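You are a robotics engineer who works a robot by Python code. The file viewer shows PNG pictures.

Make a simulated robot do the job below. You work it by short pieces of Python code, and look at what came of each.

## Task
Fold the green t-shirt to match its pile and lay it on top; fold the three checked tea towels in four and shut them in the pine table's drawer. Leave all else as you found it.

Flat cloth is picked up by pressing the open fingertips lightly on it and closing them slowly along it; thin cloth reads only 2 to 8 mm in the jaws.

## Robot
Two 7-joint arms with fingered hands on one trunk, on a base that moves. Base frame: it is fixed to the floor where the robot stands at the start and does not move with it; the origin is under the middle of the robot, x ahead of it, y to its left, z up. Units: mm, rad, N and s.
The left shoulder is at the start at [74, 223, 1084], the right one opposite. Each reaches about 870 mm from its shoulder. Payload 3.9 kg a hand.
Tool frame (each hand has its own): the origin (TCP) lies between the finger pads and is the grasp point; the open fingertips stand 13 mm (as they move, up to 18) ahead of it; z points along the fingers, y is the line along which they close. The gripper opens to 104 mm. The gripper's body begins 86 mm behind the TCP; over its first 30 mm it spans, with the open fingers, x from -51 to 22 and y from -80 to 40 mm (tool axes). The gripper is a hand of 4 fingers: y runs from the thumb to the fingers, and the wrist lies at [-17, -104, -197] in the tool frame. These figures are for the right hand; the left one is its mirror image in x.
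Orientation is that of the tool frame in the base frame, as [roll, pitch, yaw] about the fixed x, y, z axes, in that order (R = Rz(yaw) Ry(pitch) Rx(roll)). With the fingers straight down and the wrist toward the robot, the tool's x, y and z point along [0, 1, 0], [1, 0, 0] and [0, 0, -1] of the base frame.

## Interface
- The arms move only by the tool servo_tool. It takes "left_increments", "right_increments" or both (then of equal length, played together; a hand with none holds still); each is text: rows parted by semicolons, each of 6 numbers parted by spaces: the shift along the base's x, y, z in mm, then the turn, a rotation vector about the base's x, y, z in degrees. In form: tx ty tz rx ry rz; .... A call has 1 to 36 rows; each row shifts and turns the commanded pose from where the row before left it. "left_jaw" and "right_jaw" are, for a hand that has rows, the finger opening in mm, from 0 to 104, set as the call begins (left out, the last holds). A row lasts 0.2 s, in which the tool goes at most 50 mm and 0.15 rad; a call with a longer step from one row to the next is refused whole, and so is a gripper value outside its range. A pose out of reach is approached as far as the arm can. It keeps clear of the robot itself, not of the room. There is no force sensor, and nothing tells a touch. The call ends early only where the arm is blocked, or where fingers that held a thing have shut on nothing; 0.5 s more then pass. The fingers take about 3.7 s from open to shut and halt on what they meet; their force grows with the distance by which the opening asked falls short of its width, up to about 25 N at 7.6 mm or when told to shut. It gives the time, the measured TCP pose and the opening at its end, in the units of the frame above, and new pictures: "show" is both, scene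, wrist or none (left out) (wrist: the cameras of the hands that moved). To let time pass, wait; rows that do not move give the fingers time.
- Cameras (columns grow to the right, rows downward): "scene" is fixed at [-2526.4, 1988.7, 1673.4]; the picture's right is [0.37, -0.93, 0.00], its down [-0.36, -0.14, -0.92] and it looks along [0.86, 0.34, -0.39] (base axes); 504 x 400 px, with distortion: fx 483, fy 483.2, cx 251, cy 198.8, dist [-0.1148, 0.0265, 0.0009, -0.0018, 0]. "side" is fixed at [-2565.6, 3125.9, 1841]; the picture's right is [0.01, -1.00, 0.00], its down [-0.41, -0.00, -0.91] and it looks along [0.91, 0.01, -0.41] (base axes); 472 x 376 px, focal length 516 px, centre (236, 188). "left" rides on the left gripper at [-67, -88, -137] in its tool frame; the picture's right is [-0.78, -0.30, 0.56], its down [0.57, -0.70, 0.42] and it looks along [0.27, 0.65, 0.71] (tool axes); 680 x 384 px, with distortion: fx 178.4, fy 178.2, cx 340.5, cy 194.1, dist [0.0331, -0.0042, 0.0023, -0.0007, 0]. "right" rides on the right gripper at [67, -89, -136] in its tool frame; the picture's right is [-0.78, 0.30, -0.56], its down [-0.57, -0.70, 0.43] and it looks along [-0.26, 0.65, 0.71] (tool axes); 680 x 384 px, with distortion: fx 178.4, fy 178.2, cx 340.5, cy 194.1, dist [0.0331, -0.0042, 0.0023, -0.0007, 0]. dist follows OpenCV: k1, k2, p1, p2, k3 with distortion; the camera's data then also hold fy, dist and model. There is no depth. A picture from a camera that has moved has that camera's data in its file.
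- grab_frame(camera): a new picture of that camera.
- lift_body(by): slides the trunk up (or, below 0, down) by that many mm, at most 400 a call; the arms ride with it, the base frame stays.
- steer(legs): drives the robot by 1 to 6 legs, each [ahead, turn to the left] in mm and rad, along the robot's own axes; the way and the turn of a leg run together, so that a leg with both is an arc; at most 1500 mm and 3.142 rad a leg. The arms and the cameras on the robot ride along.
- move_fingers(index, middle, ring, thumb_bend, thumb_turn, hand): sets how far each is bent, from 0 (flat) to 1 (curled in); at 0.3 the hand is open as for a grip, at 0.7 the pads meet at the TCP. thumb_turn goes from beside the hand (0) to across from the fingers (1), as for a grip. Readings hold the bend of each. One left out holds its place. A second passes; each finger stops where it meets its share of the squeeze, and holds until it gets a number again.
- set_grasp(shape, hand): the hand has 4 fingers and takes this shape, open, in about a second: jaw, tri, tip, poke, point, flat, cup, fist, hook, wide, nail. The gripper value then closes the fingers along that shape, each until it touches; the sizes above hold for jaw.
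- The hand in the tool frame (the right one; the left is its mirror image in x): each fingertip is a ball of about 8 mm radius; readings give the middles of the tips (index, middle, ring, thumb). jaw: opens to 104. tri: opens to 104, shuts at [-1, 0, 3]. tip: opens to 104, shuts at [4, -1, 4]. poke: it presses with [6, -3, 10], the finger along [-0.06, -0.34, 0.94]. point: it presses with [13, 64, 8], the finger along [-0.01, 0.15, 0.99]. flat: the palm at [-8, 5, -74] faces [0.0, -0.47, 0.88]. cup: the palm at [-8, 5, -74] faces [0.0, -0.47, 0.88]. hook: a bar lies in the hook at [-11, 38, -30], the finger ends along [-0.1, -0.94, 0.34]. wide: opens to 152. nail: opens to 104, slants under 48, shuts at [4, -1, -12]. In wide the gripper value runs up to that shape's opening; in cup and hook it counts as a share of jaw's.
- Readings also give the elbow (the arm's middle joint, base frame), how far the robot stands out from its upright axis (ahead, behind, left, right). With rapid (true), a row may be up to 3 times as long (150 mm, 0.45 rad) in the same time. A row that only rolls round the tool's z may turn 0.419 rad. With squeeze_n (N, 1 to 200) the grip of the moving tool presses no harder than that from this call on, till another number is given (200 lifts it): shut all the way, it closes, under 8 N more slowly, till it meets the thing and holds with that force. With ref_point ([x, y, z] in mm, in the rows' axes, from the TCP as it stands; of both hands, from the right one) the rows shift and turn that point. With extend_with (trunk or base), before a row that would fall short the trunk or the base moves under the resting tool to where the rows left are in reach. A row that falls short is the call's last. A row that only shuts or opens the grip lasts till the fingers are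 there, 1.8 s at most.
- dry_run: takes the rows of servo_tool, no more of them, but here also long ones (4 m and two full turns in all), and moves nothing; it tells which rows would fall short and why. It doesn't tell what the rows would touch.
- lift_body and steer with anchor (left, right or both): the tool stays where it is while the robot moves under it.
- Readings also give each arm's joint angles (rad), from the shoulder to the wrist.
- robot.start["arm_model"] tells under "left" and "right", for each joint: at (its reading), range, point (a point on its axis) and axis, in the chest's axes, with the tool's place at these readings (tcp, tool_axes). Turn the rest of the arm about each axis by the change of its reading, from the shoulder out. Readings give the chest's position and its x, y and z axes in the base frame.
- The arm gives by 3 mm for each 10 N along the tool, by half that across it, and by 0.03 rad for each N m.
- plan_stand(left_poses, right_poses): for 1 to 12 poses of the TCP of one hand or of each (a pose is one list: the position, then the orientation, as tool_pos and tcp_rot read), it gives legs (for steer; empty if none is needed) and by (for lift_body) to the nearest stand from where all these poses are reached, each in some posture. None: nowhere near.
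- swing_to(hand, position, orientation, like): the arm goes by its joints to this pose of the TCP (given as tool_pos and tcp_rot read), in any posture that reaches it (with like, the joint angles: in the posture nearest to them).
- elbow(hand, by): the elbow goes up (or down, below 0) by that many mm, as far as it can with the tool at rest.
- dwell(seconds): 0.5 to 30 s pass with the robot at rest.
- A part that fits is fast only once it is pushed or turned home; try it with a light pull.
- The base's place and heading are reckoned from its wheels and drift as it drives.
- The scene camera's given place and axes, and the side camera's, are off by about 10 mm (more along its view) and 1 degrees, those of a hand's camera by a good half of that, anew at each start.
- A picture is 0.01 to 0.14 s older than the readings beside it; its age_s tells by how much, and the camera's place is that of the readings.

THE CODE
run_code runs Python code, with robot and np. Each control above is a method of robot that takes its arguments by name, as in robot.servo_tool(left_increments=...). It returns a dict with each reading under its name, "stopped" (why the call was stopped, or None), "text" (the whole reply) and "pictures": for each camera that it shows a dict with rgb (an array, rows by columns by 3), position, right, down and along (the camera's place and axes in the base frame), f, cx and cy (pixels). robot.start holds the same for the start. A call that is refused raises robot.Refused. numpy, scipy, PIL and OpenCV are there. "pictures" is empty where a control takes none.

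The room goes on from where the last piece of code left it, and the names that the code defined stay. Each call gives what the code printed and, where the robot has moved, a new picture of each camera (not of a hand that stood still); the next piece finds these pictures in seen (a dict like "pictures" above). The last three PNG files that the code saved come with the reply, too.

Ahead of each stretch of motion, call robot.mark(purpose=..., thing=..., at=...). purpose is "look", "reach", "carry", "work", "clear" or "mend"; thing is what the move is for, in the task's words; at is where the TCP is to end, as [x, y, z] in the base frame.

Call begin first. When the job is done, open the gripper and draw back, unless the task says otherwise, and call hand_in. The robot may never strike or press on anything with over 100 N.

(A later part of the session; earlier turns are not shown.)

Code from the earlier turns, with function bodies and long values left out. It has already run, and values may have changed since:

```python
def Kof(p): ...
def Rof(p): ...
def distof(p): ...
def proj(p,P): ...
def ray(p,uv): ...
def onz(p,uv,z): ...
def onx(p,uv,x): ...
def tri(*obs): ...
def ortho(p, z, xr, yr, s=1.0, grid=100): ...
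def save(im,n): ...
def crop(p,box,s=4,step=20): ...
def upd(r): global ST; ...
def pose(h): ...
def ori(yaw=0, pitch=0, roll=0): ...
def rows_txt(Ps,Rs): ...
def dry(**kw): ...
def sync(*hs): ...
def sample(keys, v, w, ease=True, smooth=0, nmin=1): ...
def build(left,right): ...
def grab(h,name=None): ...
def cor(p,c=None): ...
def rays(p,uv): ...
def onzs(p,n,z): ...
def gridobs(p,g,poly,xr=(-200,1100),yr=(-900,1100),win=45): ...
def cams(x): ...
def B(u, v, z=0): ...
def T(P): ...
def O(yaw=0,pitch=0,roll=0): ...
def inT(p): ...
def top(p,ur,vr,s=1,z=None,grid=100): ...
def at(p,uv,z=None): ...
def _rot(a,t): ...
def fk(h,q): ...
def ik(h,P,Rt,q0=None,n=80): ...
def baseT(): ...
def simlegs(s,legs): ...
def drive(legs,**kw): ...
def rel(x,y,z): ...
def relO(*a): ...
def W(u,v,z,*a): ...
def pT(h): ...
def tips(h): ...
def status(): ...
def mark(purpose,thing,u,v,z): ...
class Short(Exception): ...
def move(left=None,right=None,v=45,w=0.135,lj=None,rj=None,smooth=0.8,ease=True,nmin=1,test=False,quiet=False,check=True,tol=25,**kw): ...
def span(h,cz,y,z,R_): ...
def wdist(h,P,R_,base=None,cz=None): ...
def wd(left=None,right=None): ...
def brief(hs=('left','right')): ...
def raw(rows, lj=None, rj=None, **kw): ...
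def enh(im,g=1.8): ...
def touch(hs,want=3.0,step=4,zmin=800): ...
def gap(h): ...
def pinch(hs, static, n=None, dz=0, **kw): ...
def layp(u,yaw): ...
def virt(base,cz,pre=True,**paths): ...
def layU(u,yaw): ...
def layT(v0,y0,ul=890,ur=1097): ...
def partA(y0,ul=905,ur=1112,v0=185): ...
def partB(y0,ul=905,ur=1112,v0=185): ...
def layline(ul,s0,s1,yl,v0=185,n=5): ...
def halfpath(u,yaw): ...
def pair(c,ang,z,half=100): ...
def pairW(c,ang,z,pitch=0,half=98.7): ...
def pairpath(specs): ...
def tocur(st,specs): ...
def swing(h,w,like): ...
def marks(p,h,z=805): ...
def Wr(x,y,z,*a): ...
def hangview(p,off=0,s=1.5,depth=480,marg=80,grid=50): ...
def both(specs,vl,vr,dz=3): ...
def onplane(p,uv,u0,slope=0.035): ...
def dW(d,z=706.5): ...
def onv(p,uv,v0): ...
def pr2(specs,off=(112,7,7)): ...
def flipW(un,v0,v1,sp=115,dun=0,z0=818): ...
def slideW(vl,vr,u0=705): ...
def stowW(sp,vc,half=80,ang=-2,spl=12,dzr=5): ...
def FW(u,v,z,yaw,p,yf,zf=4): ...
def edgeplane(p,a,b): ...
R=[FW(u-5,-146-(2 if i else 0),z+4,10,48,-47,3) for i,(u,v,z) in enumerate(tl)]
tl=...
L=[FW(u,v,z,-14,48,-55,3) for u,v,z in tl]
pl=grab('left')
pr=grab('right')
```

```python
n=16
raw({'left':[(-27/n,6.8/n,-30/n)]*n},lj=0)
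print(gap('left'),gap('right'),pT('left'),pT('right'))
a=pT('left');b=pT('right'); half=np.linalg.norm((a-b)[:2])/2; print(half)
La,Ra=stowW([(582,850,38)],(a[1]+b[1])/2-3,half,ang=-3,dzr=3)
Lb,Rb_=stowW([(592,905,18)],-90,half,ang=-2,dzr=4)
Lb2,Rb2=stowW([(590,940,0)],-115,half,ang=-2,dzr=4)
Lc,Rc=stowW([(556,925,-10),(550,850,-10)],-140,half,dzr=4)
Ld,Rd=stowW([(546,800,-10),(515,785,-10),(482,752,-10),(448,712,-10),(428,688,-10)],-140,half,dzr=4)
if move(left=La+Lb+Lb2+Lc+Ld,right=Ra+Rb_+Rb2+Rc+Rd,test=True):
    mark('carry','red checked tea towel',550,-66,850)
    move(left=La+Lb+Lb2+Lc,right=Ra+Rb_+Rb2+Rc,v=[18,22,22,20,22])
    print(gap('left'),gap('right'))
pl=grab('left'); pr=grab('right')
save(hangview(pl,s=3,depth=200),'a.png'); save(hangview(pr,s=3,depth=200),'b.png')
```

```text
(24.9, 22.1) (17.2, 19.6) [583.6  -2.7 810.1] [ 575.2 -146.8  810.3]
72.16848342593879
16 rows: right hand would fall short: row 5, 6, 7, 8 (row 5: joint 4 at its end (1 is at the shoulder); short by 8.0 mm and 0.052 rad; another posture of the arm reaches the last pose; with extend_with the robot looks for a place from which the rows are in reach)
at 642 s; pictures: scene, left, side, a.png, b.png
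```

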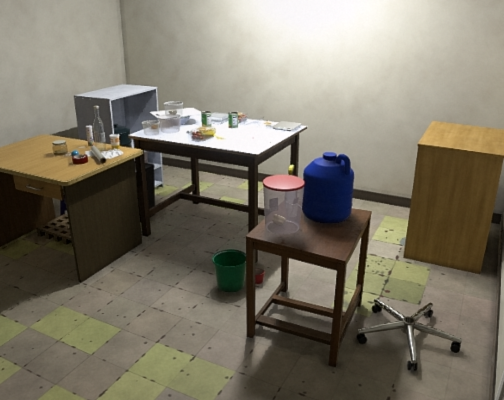

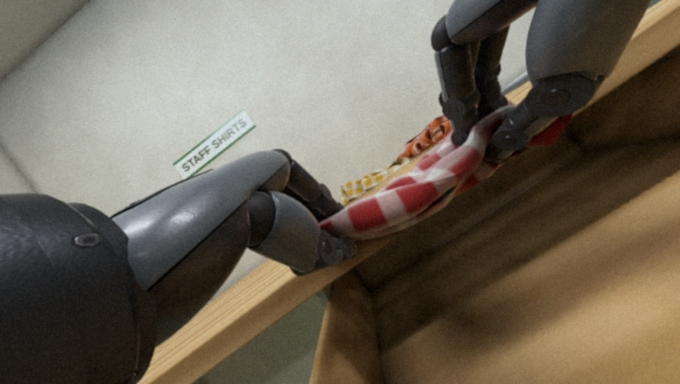

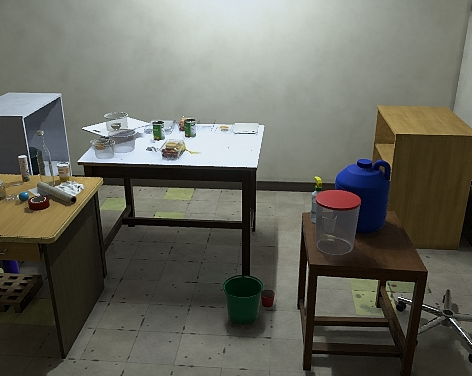

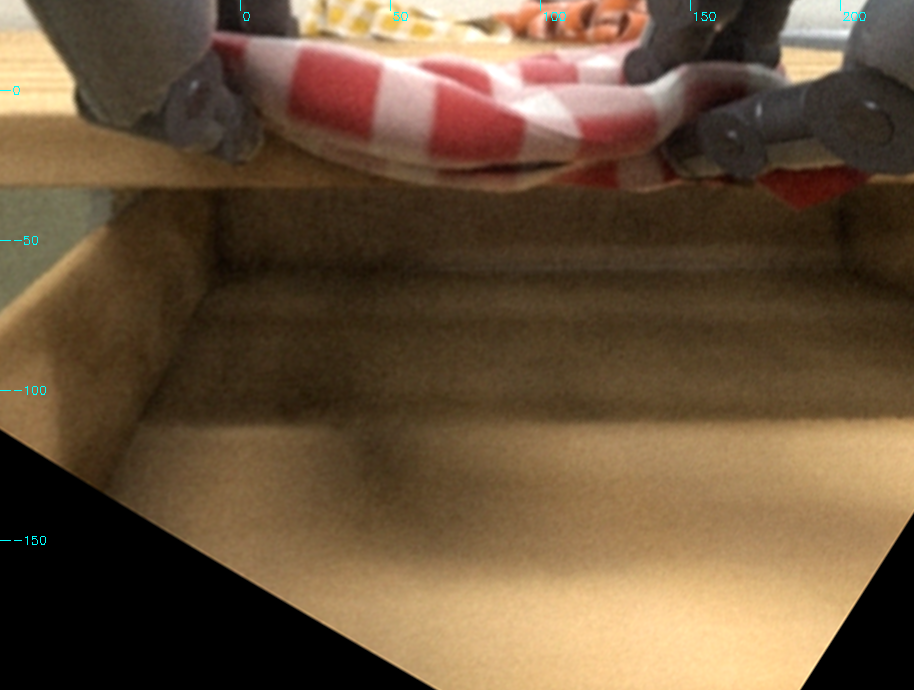

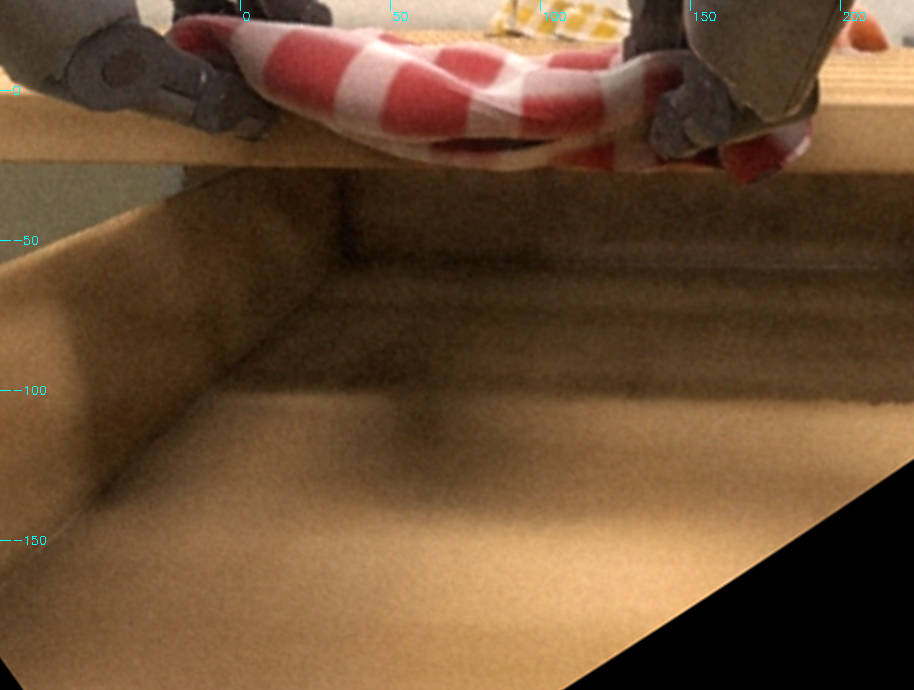

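```python
mark('mend','red checked tea towel',605,-137,843)
tr=[(537,-151,794),(533,-150,769),(547,-148,749),(580,-143,748),(599,-139,751),(598,-139,761),(586,-141,768),(578,-142,776),(575,-142,788),(573,-142,800)]
R=[FW(u,v,z,10,48,-55,3) for u,v,z in tr]
if move(right=R,test=True):
    move(right=R[:1],v=3,rj=92,nmin=12,ease=False)
    move(right=R[1:],v=10,smooth=0.3)
    brief(); print(tips('right'))
pl=grab('left'); pr=grab('right')
save(enh(crop(pl,(290,50,620,330),2.8),1.3),'a.png'); save(enh(crop(pr,(120,100,420,360),3),1.3),'b.png')
```

```text
6 rows: every row is in reach
L T [582.4  -3.  810.9] err [-1.1  0.6  1. ] rerr 0.1 w 0.0 elb [313. 391. 949.] q [0.25, 0.54, -1.43, 1.72, -1.3, -1.15, 1.91]
   tips [[-7.0, 5.0, 5.1], [11.2, 4.0, 3.7], [28.6, -0.3, -0.4], [0.0, -12.0, 3.1]]
R T [ 569.9 -145.4  836. ] err [-1.1 -0.4 -0.9] rerr 0.2 w 92.5 elb [  33. -159.  988.] q [-0.85, 0.04, -0.27, 2.07, -0.7, 0.26, 0.6]
   tips [[11.0, 49.0, 5.8], [-10.8, 54.0, 3.8], [-33.8, 54.7, -0.4], [0.0, -55.2, 3.4]]
t 644.2 baseT [165.8  44.1] 0.3 chest z 1201.7
L T [582.5  -2.8 810.9] err [-1.   0.7  1. ] rerr 0.1 w 0.0 elb [313. 392. 949.] q [0.25, 0.54, -1.43, 1.72, -1.3, -1.15, 1.91]
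   tips [[-7.0, 5.0, 5.1], [10.8, 3.8, 4.9], [28.6, -0.3, -0.4], [0.0, -12.0, 3.1]]
R T [ 605.  -136.3  842.2] err [-2.  -0.3 -0.7] rerr 0.4 w 91.6 elb [  60. -171.  967.] q [-0.73, 0.07, -0.29, 2.05, -0.68, 0.16, 0.6]
   tips [[11.0, 49.0, 5.8], [-10.8, 54.0, 3.8], [-33.8, 54.7, -0.4], [0.0, -55.2, 3.4]]
t 648.3 baseT [165.8  44.1] 0.3 chest z 1201.7
L cmd z 809.9 err [-1.   0.7  1. ] rot [ 0.  -0.1  0. ] w 0.0 tips [[-7.0, 5.0, 5.1], [10.8, 3.8, 4.9], [28.6, -0.3, -0.4], [0.0, -12.0, 3.1]] [0.69, 0.71, 0.72, 0.68, 1.0]
R cmd z 842.9 err [-2.  -0.3 -0.7] rot [-0.1  0.3  0.2] w 91.6 tips [[11.0, 49.0, 5.8], [-10.8, 54.0, 3.8], [-33.8, 54.7, -0.4], [0.0, -55.2, 3.4]] [0.35, 0.34, 0.35, 0.36, 0.98]
[[ 639.7 -118.8  874.5]
 [ 645.4 -139.9  879.6]
 [ 646.9 -163.   883. ]
 [ 570.9 -142.5  799.1]]
at 648 s; pictures: scene, right, side, a.png, b.png
```

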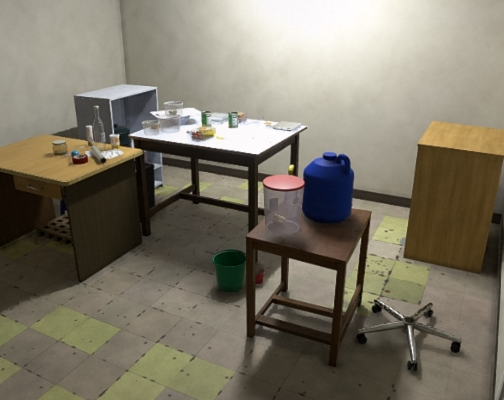

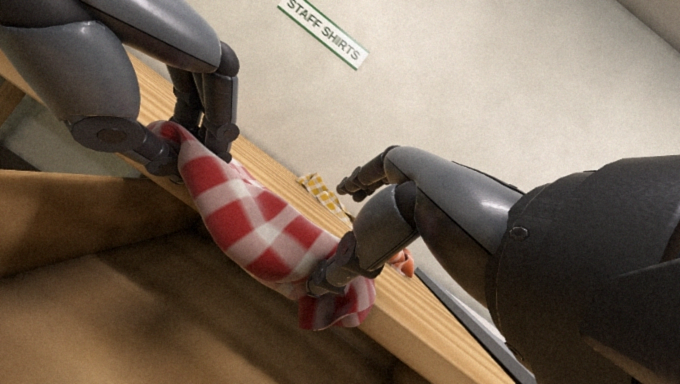

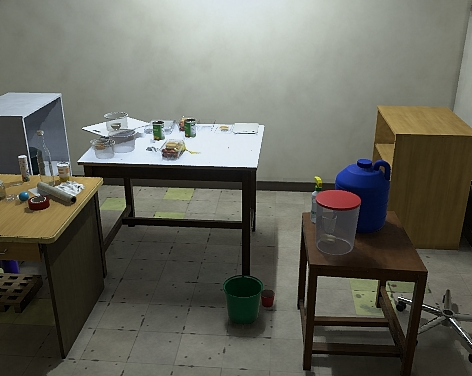

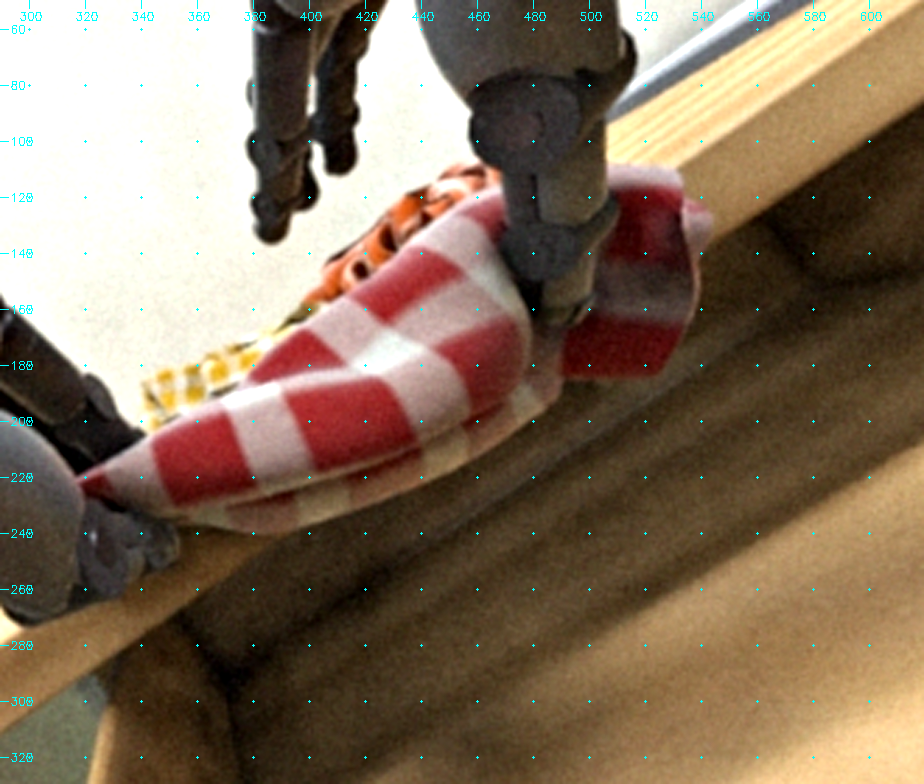

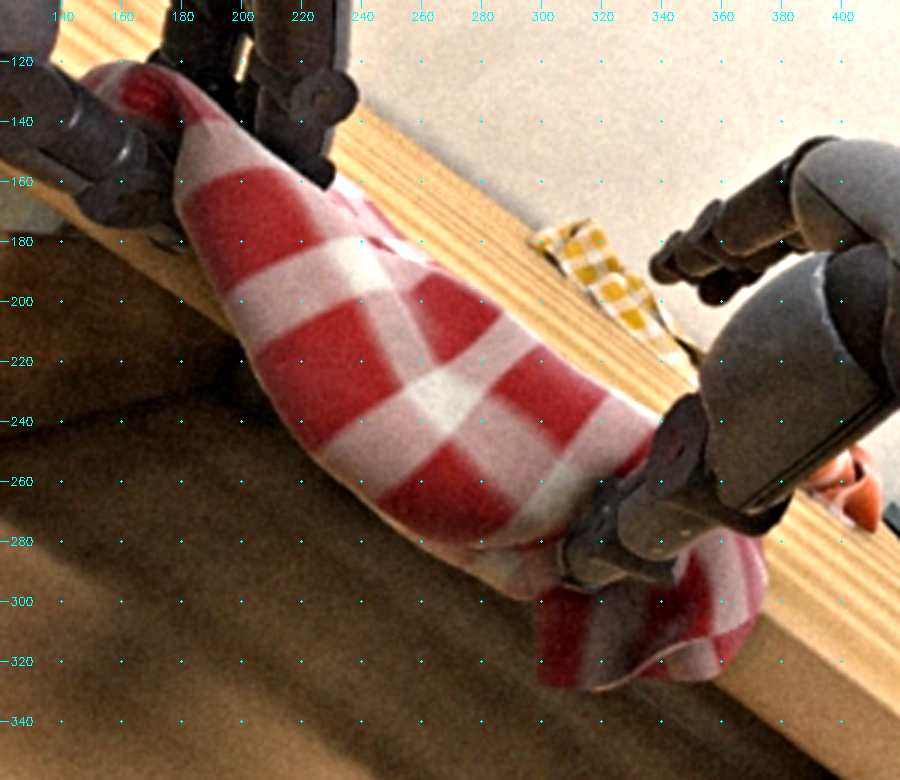

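```python
for uv in [(372,237),(408,230),(446,210),(478,196),(491,186)]: print(uv,onplane(pl,uv,565),onplane(pl,uv,585))
print('corner',tri((inT(pl),(488,191)),(inT(pr),(296,298))))
tr=[(548,-148,797),(530,-148,785),(527,-135,762),(545,-120,749),(578,-111,748),(594,-108,752),(592,-108,762),(583,-109,769),(577,-110,778),(575,-110,789),(574,-110,800)]
yw=[12,16,20,22,22,22,22,22,22,22,22]
R=[FW(u,v,z,y,48,-55,3) for (u,v,z),y in zip(tr,yw)]
mark('mend','red checked tea towel',606,-98,843)
if move(right=R,test=True):
    move(right=R,v=10,smooth=0.3)
    brief(); print(tips('right'))
pl=grab('left'); pr=grab('right')
save(enh(crop(pl,(290,50,620,330),2.8),1.3),'a.png'); save(enh(crop(pr,(120,100,420,360),3),1.3),'b.png')
```

```text
(372, 237) [564. -27. 796.] [584. -27. 790.]
(408, 230) [563. -54. 784.] [583. -57. 777.]
(446, 210) [562. -87. 780.] [582. -94. 772.]
(478, 196) [ 561. -112.  775.] [ 581. -123.  767.]
(491, 186) [ 561. -124.  776.] [ 580. -137.  768.]
corner (array([ 600.4, -142.3,  760.8]), array([4.4, 4.4]))
7 rows: every row is in reach
L T [582.4  -2.9 810.9] err [-1.1  0.7  1. ] rerr 0.1 w 0.0 elb [313. 392. 949.] q [0.25, 0.54, -1.43, 1.72, -1.3, -1.15, 1.91]
   tips [[-7.0, 5.0, 5.1], [10.8, 3.8, 4.9], [28.6, -0.3, -0.4], [0.0, -12.0, 3.1]]
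R T [604.4 -98.  842.5] err [-1.6 -1.  -0.4] rerr 0.4 w 91.6 elb [  76. -237.  964.] q [-0.64, 0.29, -0.36, 2.03, -0.64, 0.18, 0.69]
   tips [[11.0, 49.0, 5.8], [-10.8, 54.0, 3.8], [-33.8, 54.7, -0.4], [0.2, -54.8, 2.2]]
t 653.3 baseT [165.8  44.1] 0.3 chest z 1201.7
L cmd z 809.9 err [-1.1  0.7  1. ] rot [ 0.  -0.1  0. ] w 0.0 tips [[-7.0, 5.0, 5.1], [10.8, 3.8, 4.9], [28.6, -0.3, -0.4], [0.0, -12.0, 3.1]] [0.69, 0.71, 0.72, 0.68, 1.0]
R cmd z 842.9 err [-1.6 -1.  -0.4] rot [-0.4  0.2  0.1] w 91.6 tips [[11.0, 49.0, 5.8], [-10.8, 54.0, 3.8], [-33.8, 54.7, -0.4], [0.2, -54.8, 2.2]] [0.35, 0.34, 0.35, 0.36, 0.98]
[[ 634.8  -73.7  874.8]
 [ 644.7  -93.1  879.9]
 [ 650.9 -115.4  883.4]
 [ 571.8 -111.3  800.5]]
at 653 s; pictures: scene, right, side, a.png, b.png
```

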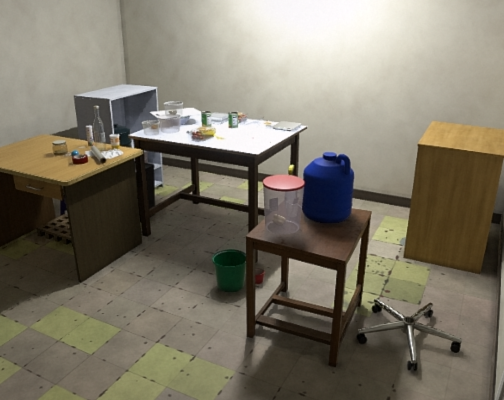

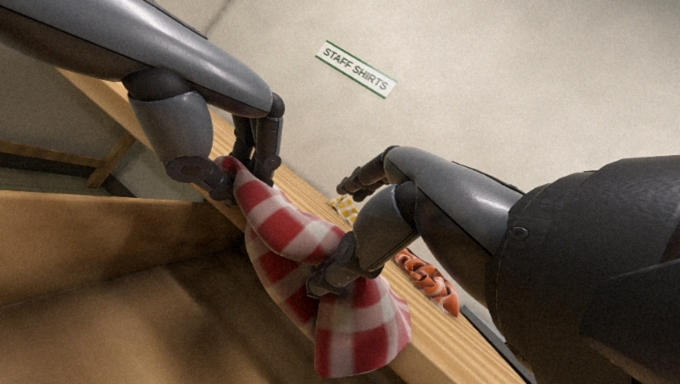

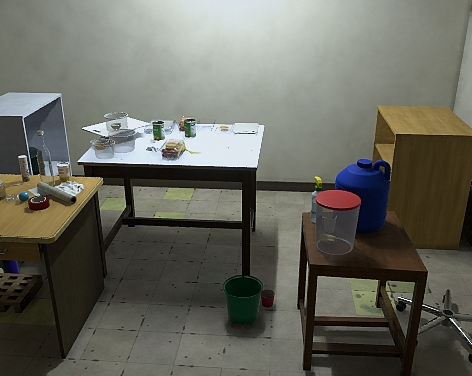

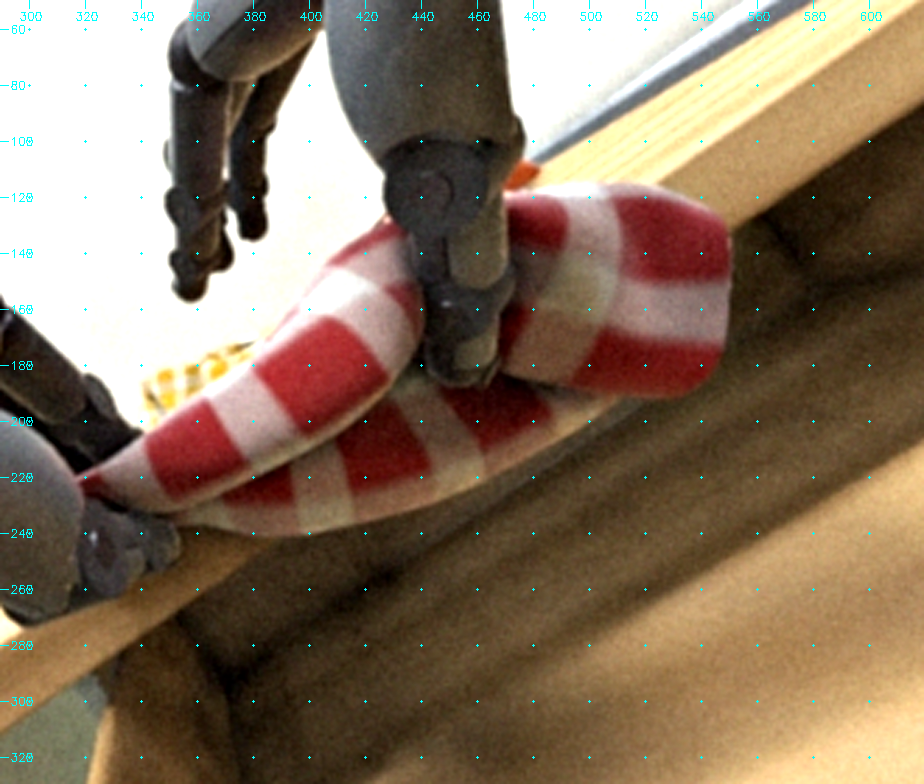

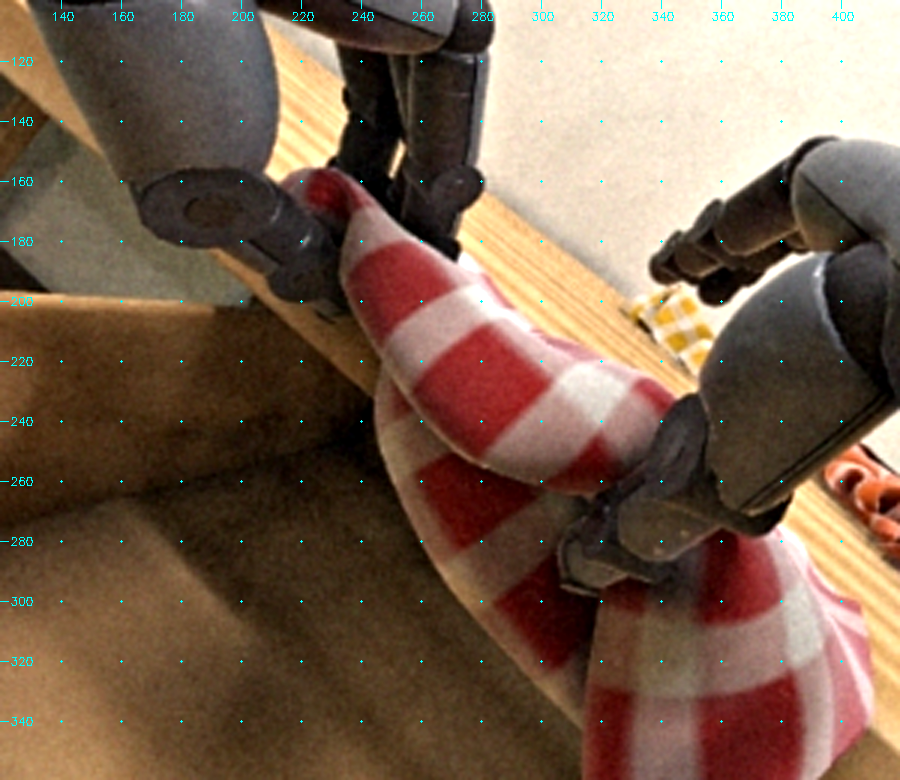

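```python
for nm,a,b in [('s2',(407,237),(250,255)),('s3',(457,221),(277,295)),('s4',(499,200),(308,334))]:
    print(nm,tri((inT(pl),a),(inT(pr),b)))
print('upper corner',tri((inT(pl),(540,187)),(inT(pr),(322,377))))
save(hangview(pl,s=3,depth=140),'a.png'); save(enh(crop(pr,(230,200,440,384),4.5),1.3),'b.png')
```

```text
s2 (array([581.3, -51. , 776. ]), array([3.3, 3.3]))
s3 (array([573.9, -90.8, 767.9]), array([5.2, 5.2]))
s4 (array([ 573. , -127.5,  762.5]), array([4.7, 4.7]))
upper corner (array([ 559.2, -147.9,  759.3]), array([3.4, 3.4]))
at 653 s; pictures: a.png, b.png
```

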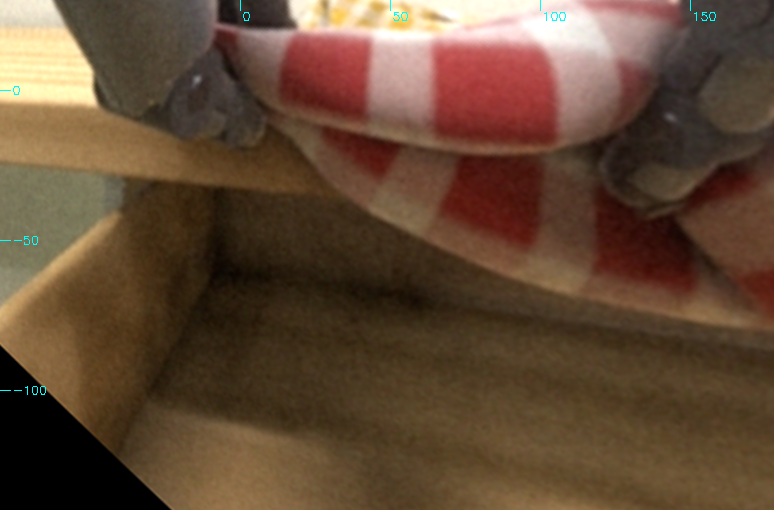

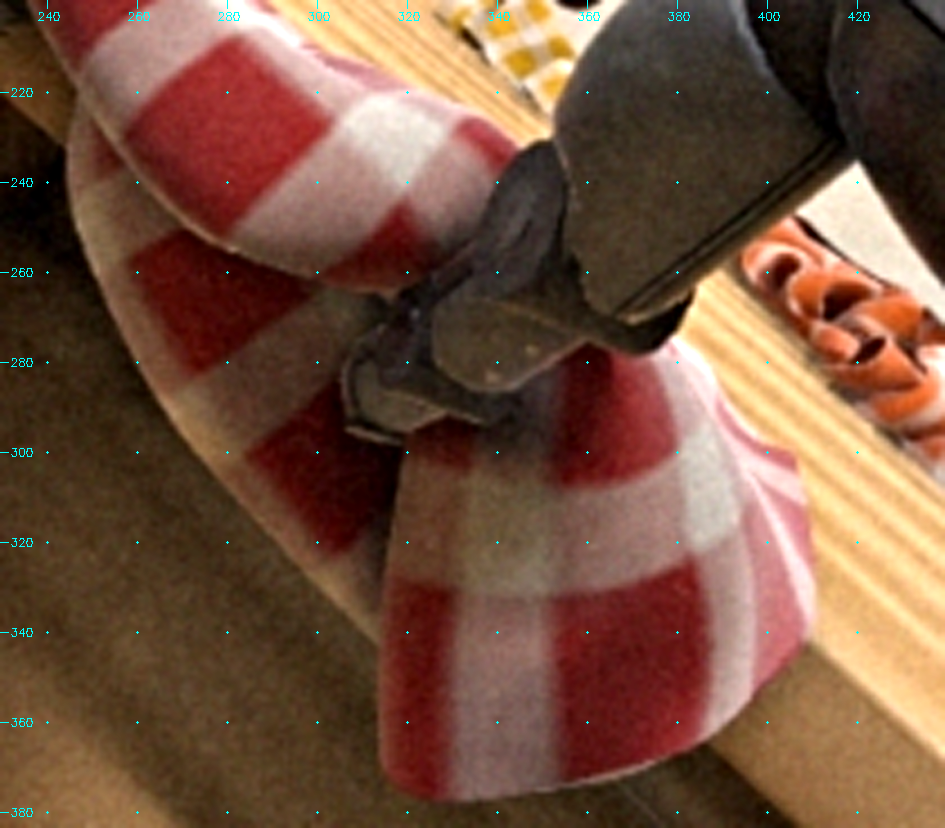

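```python
tr=[(548,-122,798,22,48),(528,-135,785,18,50),(527,-142,760,14,52),(540,-140,736,12,54)]
R=[FW(u,v,z,y,p,-60,2) for u,v,z,y,p in tr]
mark('mend','red checked tea towel',575,-133,785)
if move(right=R,test=True):
    move(right=R,v=10,rj=104,smooth=0.3)
    brief(); print(tips('right'))
pl=grab('left'); pr=grab('right')
save(enh(crop(pl,(290,50,620,330),2.8),1.3),'a.png'); save(enh(crop(pr,(120,60,420,340),3),1.3),'b.png')
```

```text
4 rows: every row is in reach
L T [582.   -2.8 810.6] err [-1.5  0.8  0.7] rerr 0.1 w 0.0 elb [317. 391. 951.] q [0.26, 0.54, -1.44, 1.72, -1.29, -1.16, 1.92]
   tips [[-7.0, 5.0, 5.1], [10.8, 3.8, 4.9], [28.6, -0.3, -0.4], [0.0, -12.0, 3.1]]
R T [ 571.5 -135.3  789.5] err [-1.4 -2.3  3.8] rerr 0.4 w 102.4 elb [  54. -155.  972.] q [-0.76, 0.01, -0.26, 1.85, -0.46, 0.49, 0.33]
   tips [[11.7, 53.7, 4.3], [-11.3, 59.3, 4.3], [-35.3, 60.5, -0.7], [0.7, -59.6, 0.3]]
t 656.1 baseT [165.7  44.1] 0.3 chest z 1202.2
L cmd z 809.9 err [-1.5  0.8  0.7] rot [ 0.  -0.1  0. ] w 0.0 tips [[-7.0, 5.0, 5.1], [10.8, 3.8, 4.9], [28.6, -0.3, -0.4], [0.0, -12.0, 3.1]] [0.69, 0.71, 0.72, 0.68, 1.0]
R cmd z 785.7 err [-1.4 -2.3  3.8] rot [-0.2 -0.3  0.2] w 102.4 tips [[11.7, 53.7, 4.3], [-11.3, 59.3, 4.3], [-35.3, 60.5, -0.7], [0.7, -59.6, 0.3]] [0.33, 0.3, 0.3, 0.3, 0.98]
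[[ 603.1 -116.3  830.5]
 [ 611.1 -138.1  835.2]
 [ 612.9 -162.2  839.2]
 [ 537.7 -142.1  740.9]]
at 656 s; pictures: scene, right, side, a.png, b.png
```

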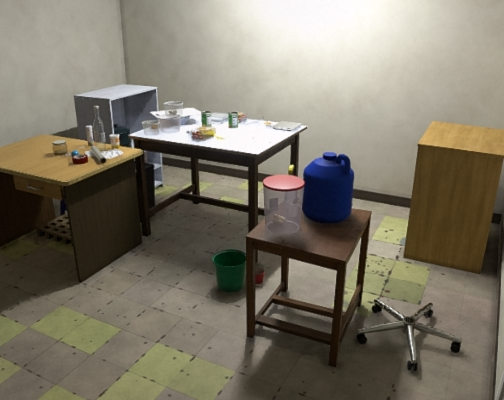

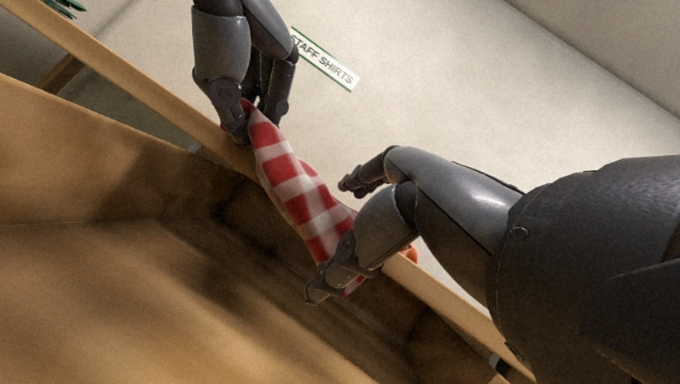

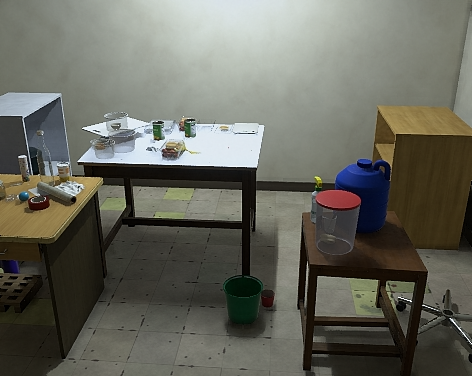

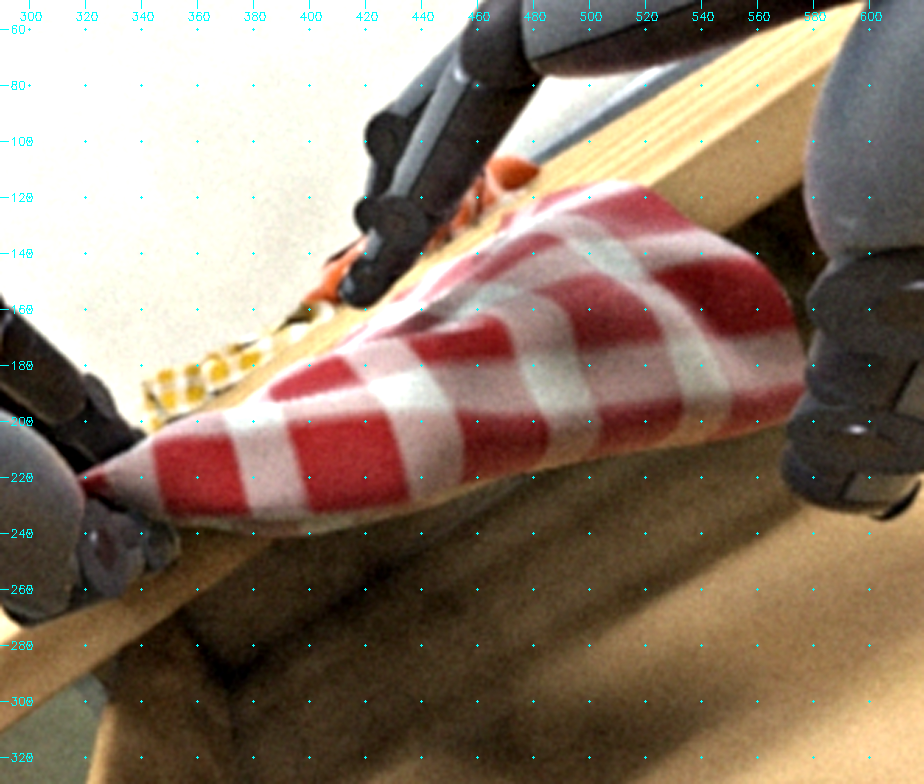

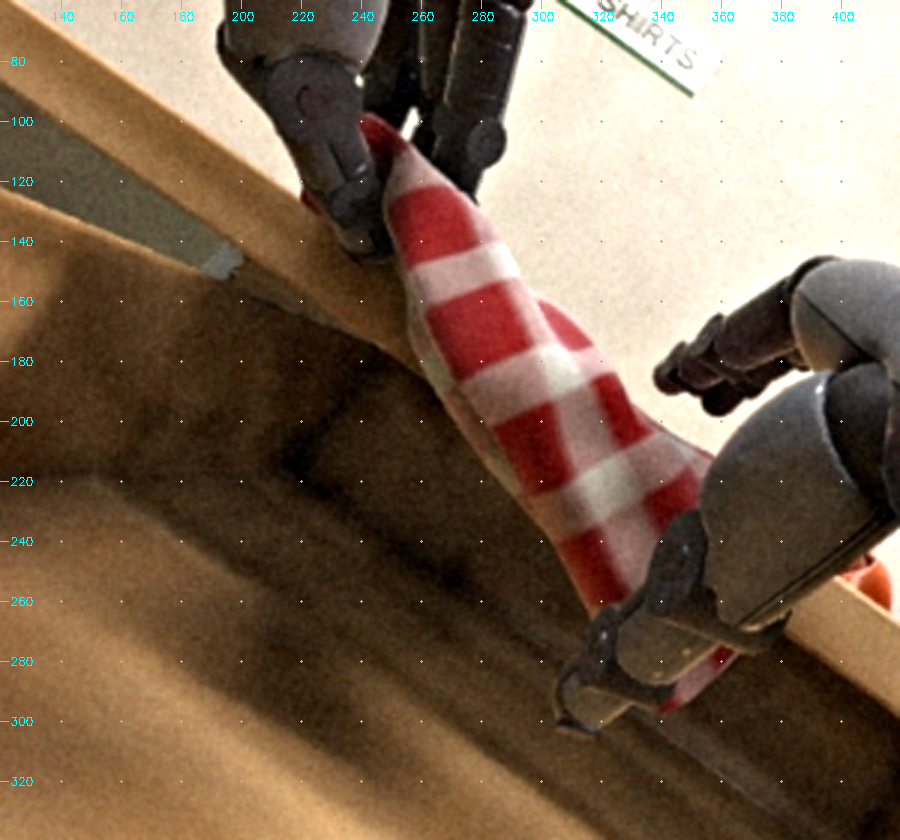

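```python
for nm,a,b in [('s3',(447,226),(278,196)),('s4',(496,214),(296,230))]: print(nm,tri((inT(pl),a),(inT(pr),b)))
tr=[(558,-139,738,12,50),(580,-136,736,12,49),(606,-132,740,12,49),(605,-132,760,12,51),(591,-134,768,12,53),(580,-135,777,12,53),(577,-136,790,12,53),(576,-136,802,12,52)]
R=[FW(u,v,z,y,p,-60,2) for u,v,z,y,p in tr]
if move(right=R,test=True):
    move(right=R[:3],v=10,smooth=0.3)
    pl0=grab('left')
    move(right=R[3:],v=8,smooth=0.3)
    brief(); print(tips('right'))
pl=grab('left'); pr=grab('right')
save(enh(crop(pl,(290,50,620,330),2.8),1.3),'a.png'); save(enh(crop(pr,(120,100,420,360),3),1.3),'b.png'); save(enh(crop(pl0,(290,50,620,330),2.8),1.3),'c.png')
```

```text
s3 (array([543.3, -74.9, 780.3]), array([2.5, 2.5]))
s4 (array([ 539.9, -102.8,  768.6]), array([0.7, 0.7]))
5 rows: every row is in reach
L T [582.3  -2.8 810.6] err [-1.2  0.8  0.7] rerr 0.1 w 0.0 elb [317. 392. 950.] q [0.26, 0.54, -1.44, 1.72, -1.29, -1.16, 1.91]
   tips [[-7.0, 5.0, 5.1], [10.8, 3.8, 4.9], [28.6, -0.3, -0.4], [0.0, -12.0, 3.1]]
R T [ 641.6 -124.4  785.9] err [-1.4 -0.3 -0.7] rerr 0.3 w 102.4 elb [ 105. -170.  940.] q [-0.56, 0.04, -0.26, 1.81, -0.48, 0.24, 0.39]
   tips [[11.7, 53.7, 4.3], [-11.3, 59.3, 4.3], [-35.3, 60.5, -0.7], [0.7, -59.6, 0.3]]
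t 658.6 baseT [165.7  44.1] 0.3 chest z 1201.3
L T [582.3  -2.7 810.5] err [-1.3  0.9  0.6] rerr 0.1 w 0.0 elb [317. 392. 950.] q [0.26, 0.54, -1.44, 1.72, -1.29, -1.16, 1.91]
   tips [[-7.0, 5.0, 5.1], [10.8, 3.8, 4.9], [28.6, -0.3, -0.4], [0.0, -12.0, 3.1]]
R T [ 609.2 -128.5  850.3] err [-1.4  0.1 -0.2] rerr 0.4 w 94.8 elb [  63. -178.  964.] q [-0.71, 0.09, -0.31, 2.05, -0.5, 0.22, 0.43]
   tips [[11.7, 53.7, 4.3], [-11.3, 59.3, 4.3], [-35.3, 60.5, -0.7], [0.7, -59.6, 0.3]]
t 661.4 baseT [165.7  44.1] 0.3 chest z 1201.3
L cmd z 809.9 err [-1.3  0.9  0.6] rot [ 0.1 -0.   0. ] w 0.0 tips [[-7.0, 5.0, 5.1], [10.8, 3.8, 4.9], [28.6, -0.3, -0.4], [0.0, -12.0, 3.1]] [0.69, 0.71, 0.72, 0.68, 1.0]
R cmd z 850.5 err [-1.4  0.1 -0.2] rot [-0.4  0.1  0.2] w 94.8 tips [[11.7, 53.7, 4.3], [-11.3, 59.3, 4.3], [-35.3, 60.5, -0.7], [0.7, -59.6, 0.3]] [0.33, 0.3, 0.3, 0.36, 0.98]
[[ 642.4 -109.2  889.8]
 [ 650.6 -130.9  894.4]
 [ 652.6 -155.   898.5]
 [ 573.4 -135.8  803.2]]
at 661 s; pictures: scene, right, side, a.png, b.png, c.png
```

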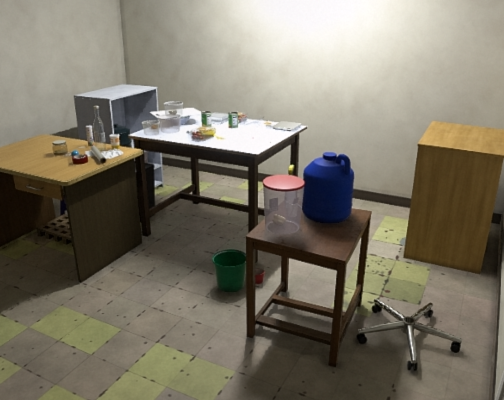

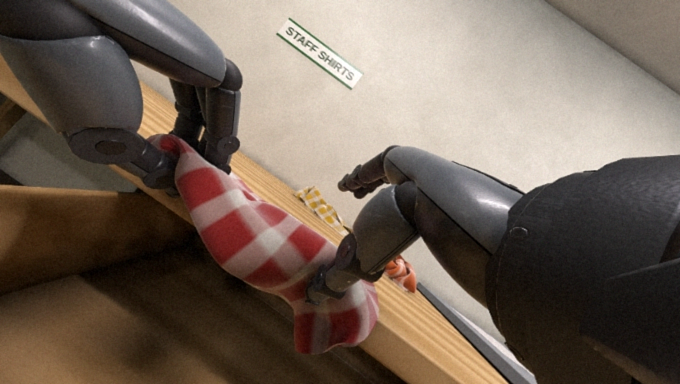

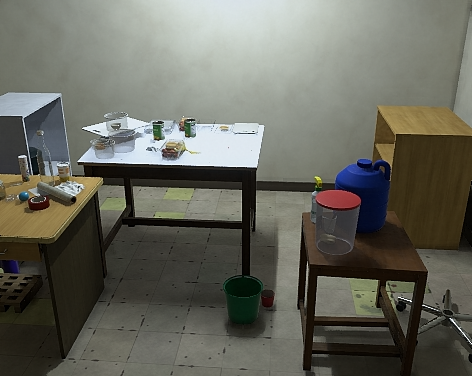

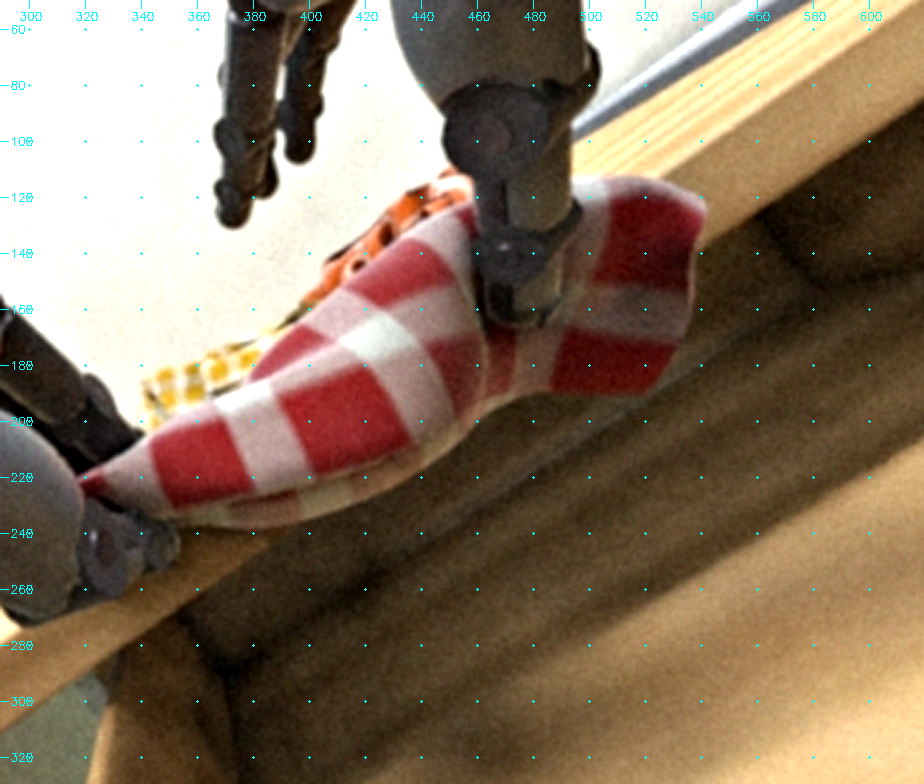

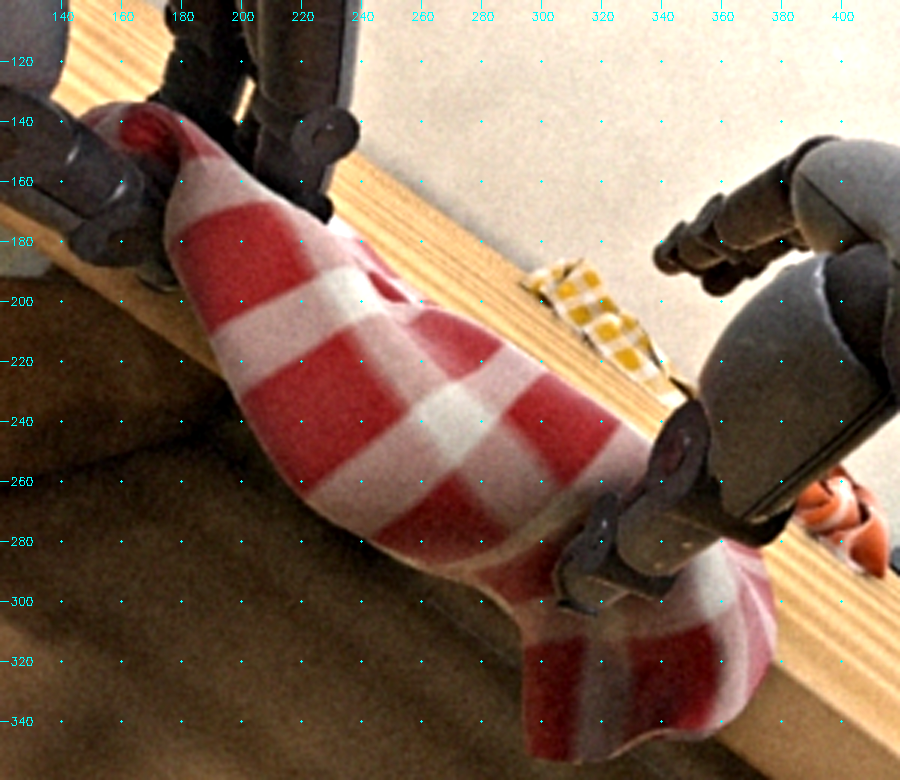

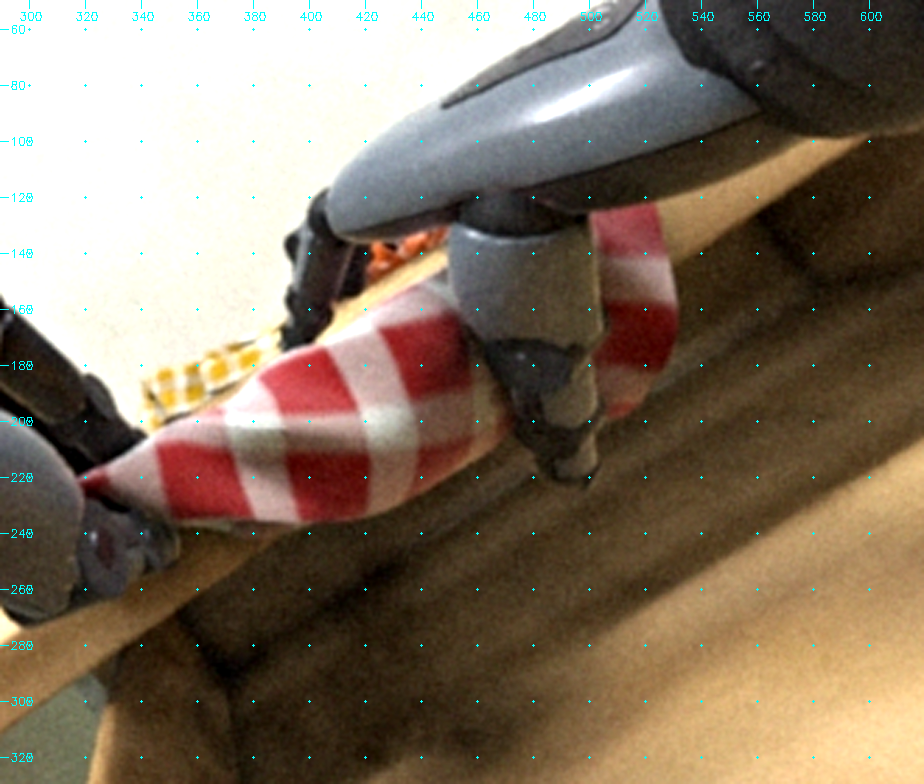

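```python
mark('mend','red checked tea towel',603,-3,885)
L=[W(586,-3,835,-14,48),W(603,0,888,-16,45)]
R=[FW(545,-130,806,16,50,-45,3),FW(535,-105,815,22,50,-30,3)]
if move(left=L,right=R,test=True):
    move(left=L,right=R,v=7,rj=44,nmin=12)
    brief(); print(tips('right'))
pl=grab('left'); pr=grab('right')
save(enh(crop(pl,(290,100,620,384),2.8),1.3),'a.png'); save(enh(crop(pr,(120,40,440,360),2.8),1.3),'b.png')
```

```text
4 rows: every row is in reach
L T [603.5   0.8 887.3] err [ 0.5  0.8 -0.7] rerr 0.2 w 0.0 elb [330. 411. 965.] q [0.3, 0.62, -1.35, 1.99, -1.06, -1.11, 1.65]
   tips [[-7.0, 5.0, 5.1], [10.8, 3.8, 4.9], [28.6, -0.3, -0.4], [0.0, -12.0, 3.1]]
R T [549.3 -98.9 839.6] err [-1.4 -0.3 -0.3] rerr 0.4 w 44.1 elb [  27. -218.  997.] q [-0.83, 0.26, -0.38, 2.1, -0.51, 0.31, 0.47]
   tips [[8.6, 30.2, 3.2], [-10.3, 30.8, 4.5], [-31.3, 29.3, -0.4], [0.2, -30.9, 2.4]]
t 664.9 baseT [165.8  44.1] 0.3 chest z 1201.9
L cmd z 888.0 err [ 0.5  0.8 -0.7] rot [-0.   0.1 -0.2] w 0.0 tips [[-7.0, 5.0, 5.1], [10.8, 3.8, 4.9], [28.6, -0.3, -0.4], [0.0, -12.0, 3.1]] [0.69, 0.71, 0.72, 0.68, 1.0]
R cmd z 839.9 err [-1.4 -0.3 -0.3] rot [-0.4  0.1 -0.1] w 44.1 tips [[8.6, 30.2, 3.2], [-10.3, 30.8, 4.5], [-31.3, 29.3, -0.4], [0.2, -30.9, 2.4]] [0.53, 0.53, 0.53, 0.53, 1.0]
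[[ 566.4  -82.6  860.5]
 [ 574.8  -99.7  860.3]
 [ 578.2 -120.9  862.4]
 [ 532.5 -105.7  814.5]]
at 665 s; pictures: scene, right, left, side, a.png, b.png
```

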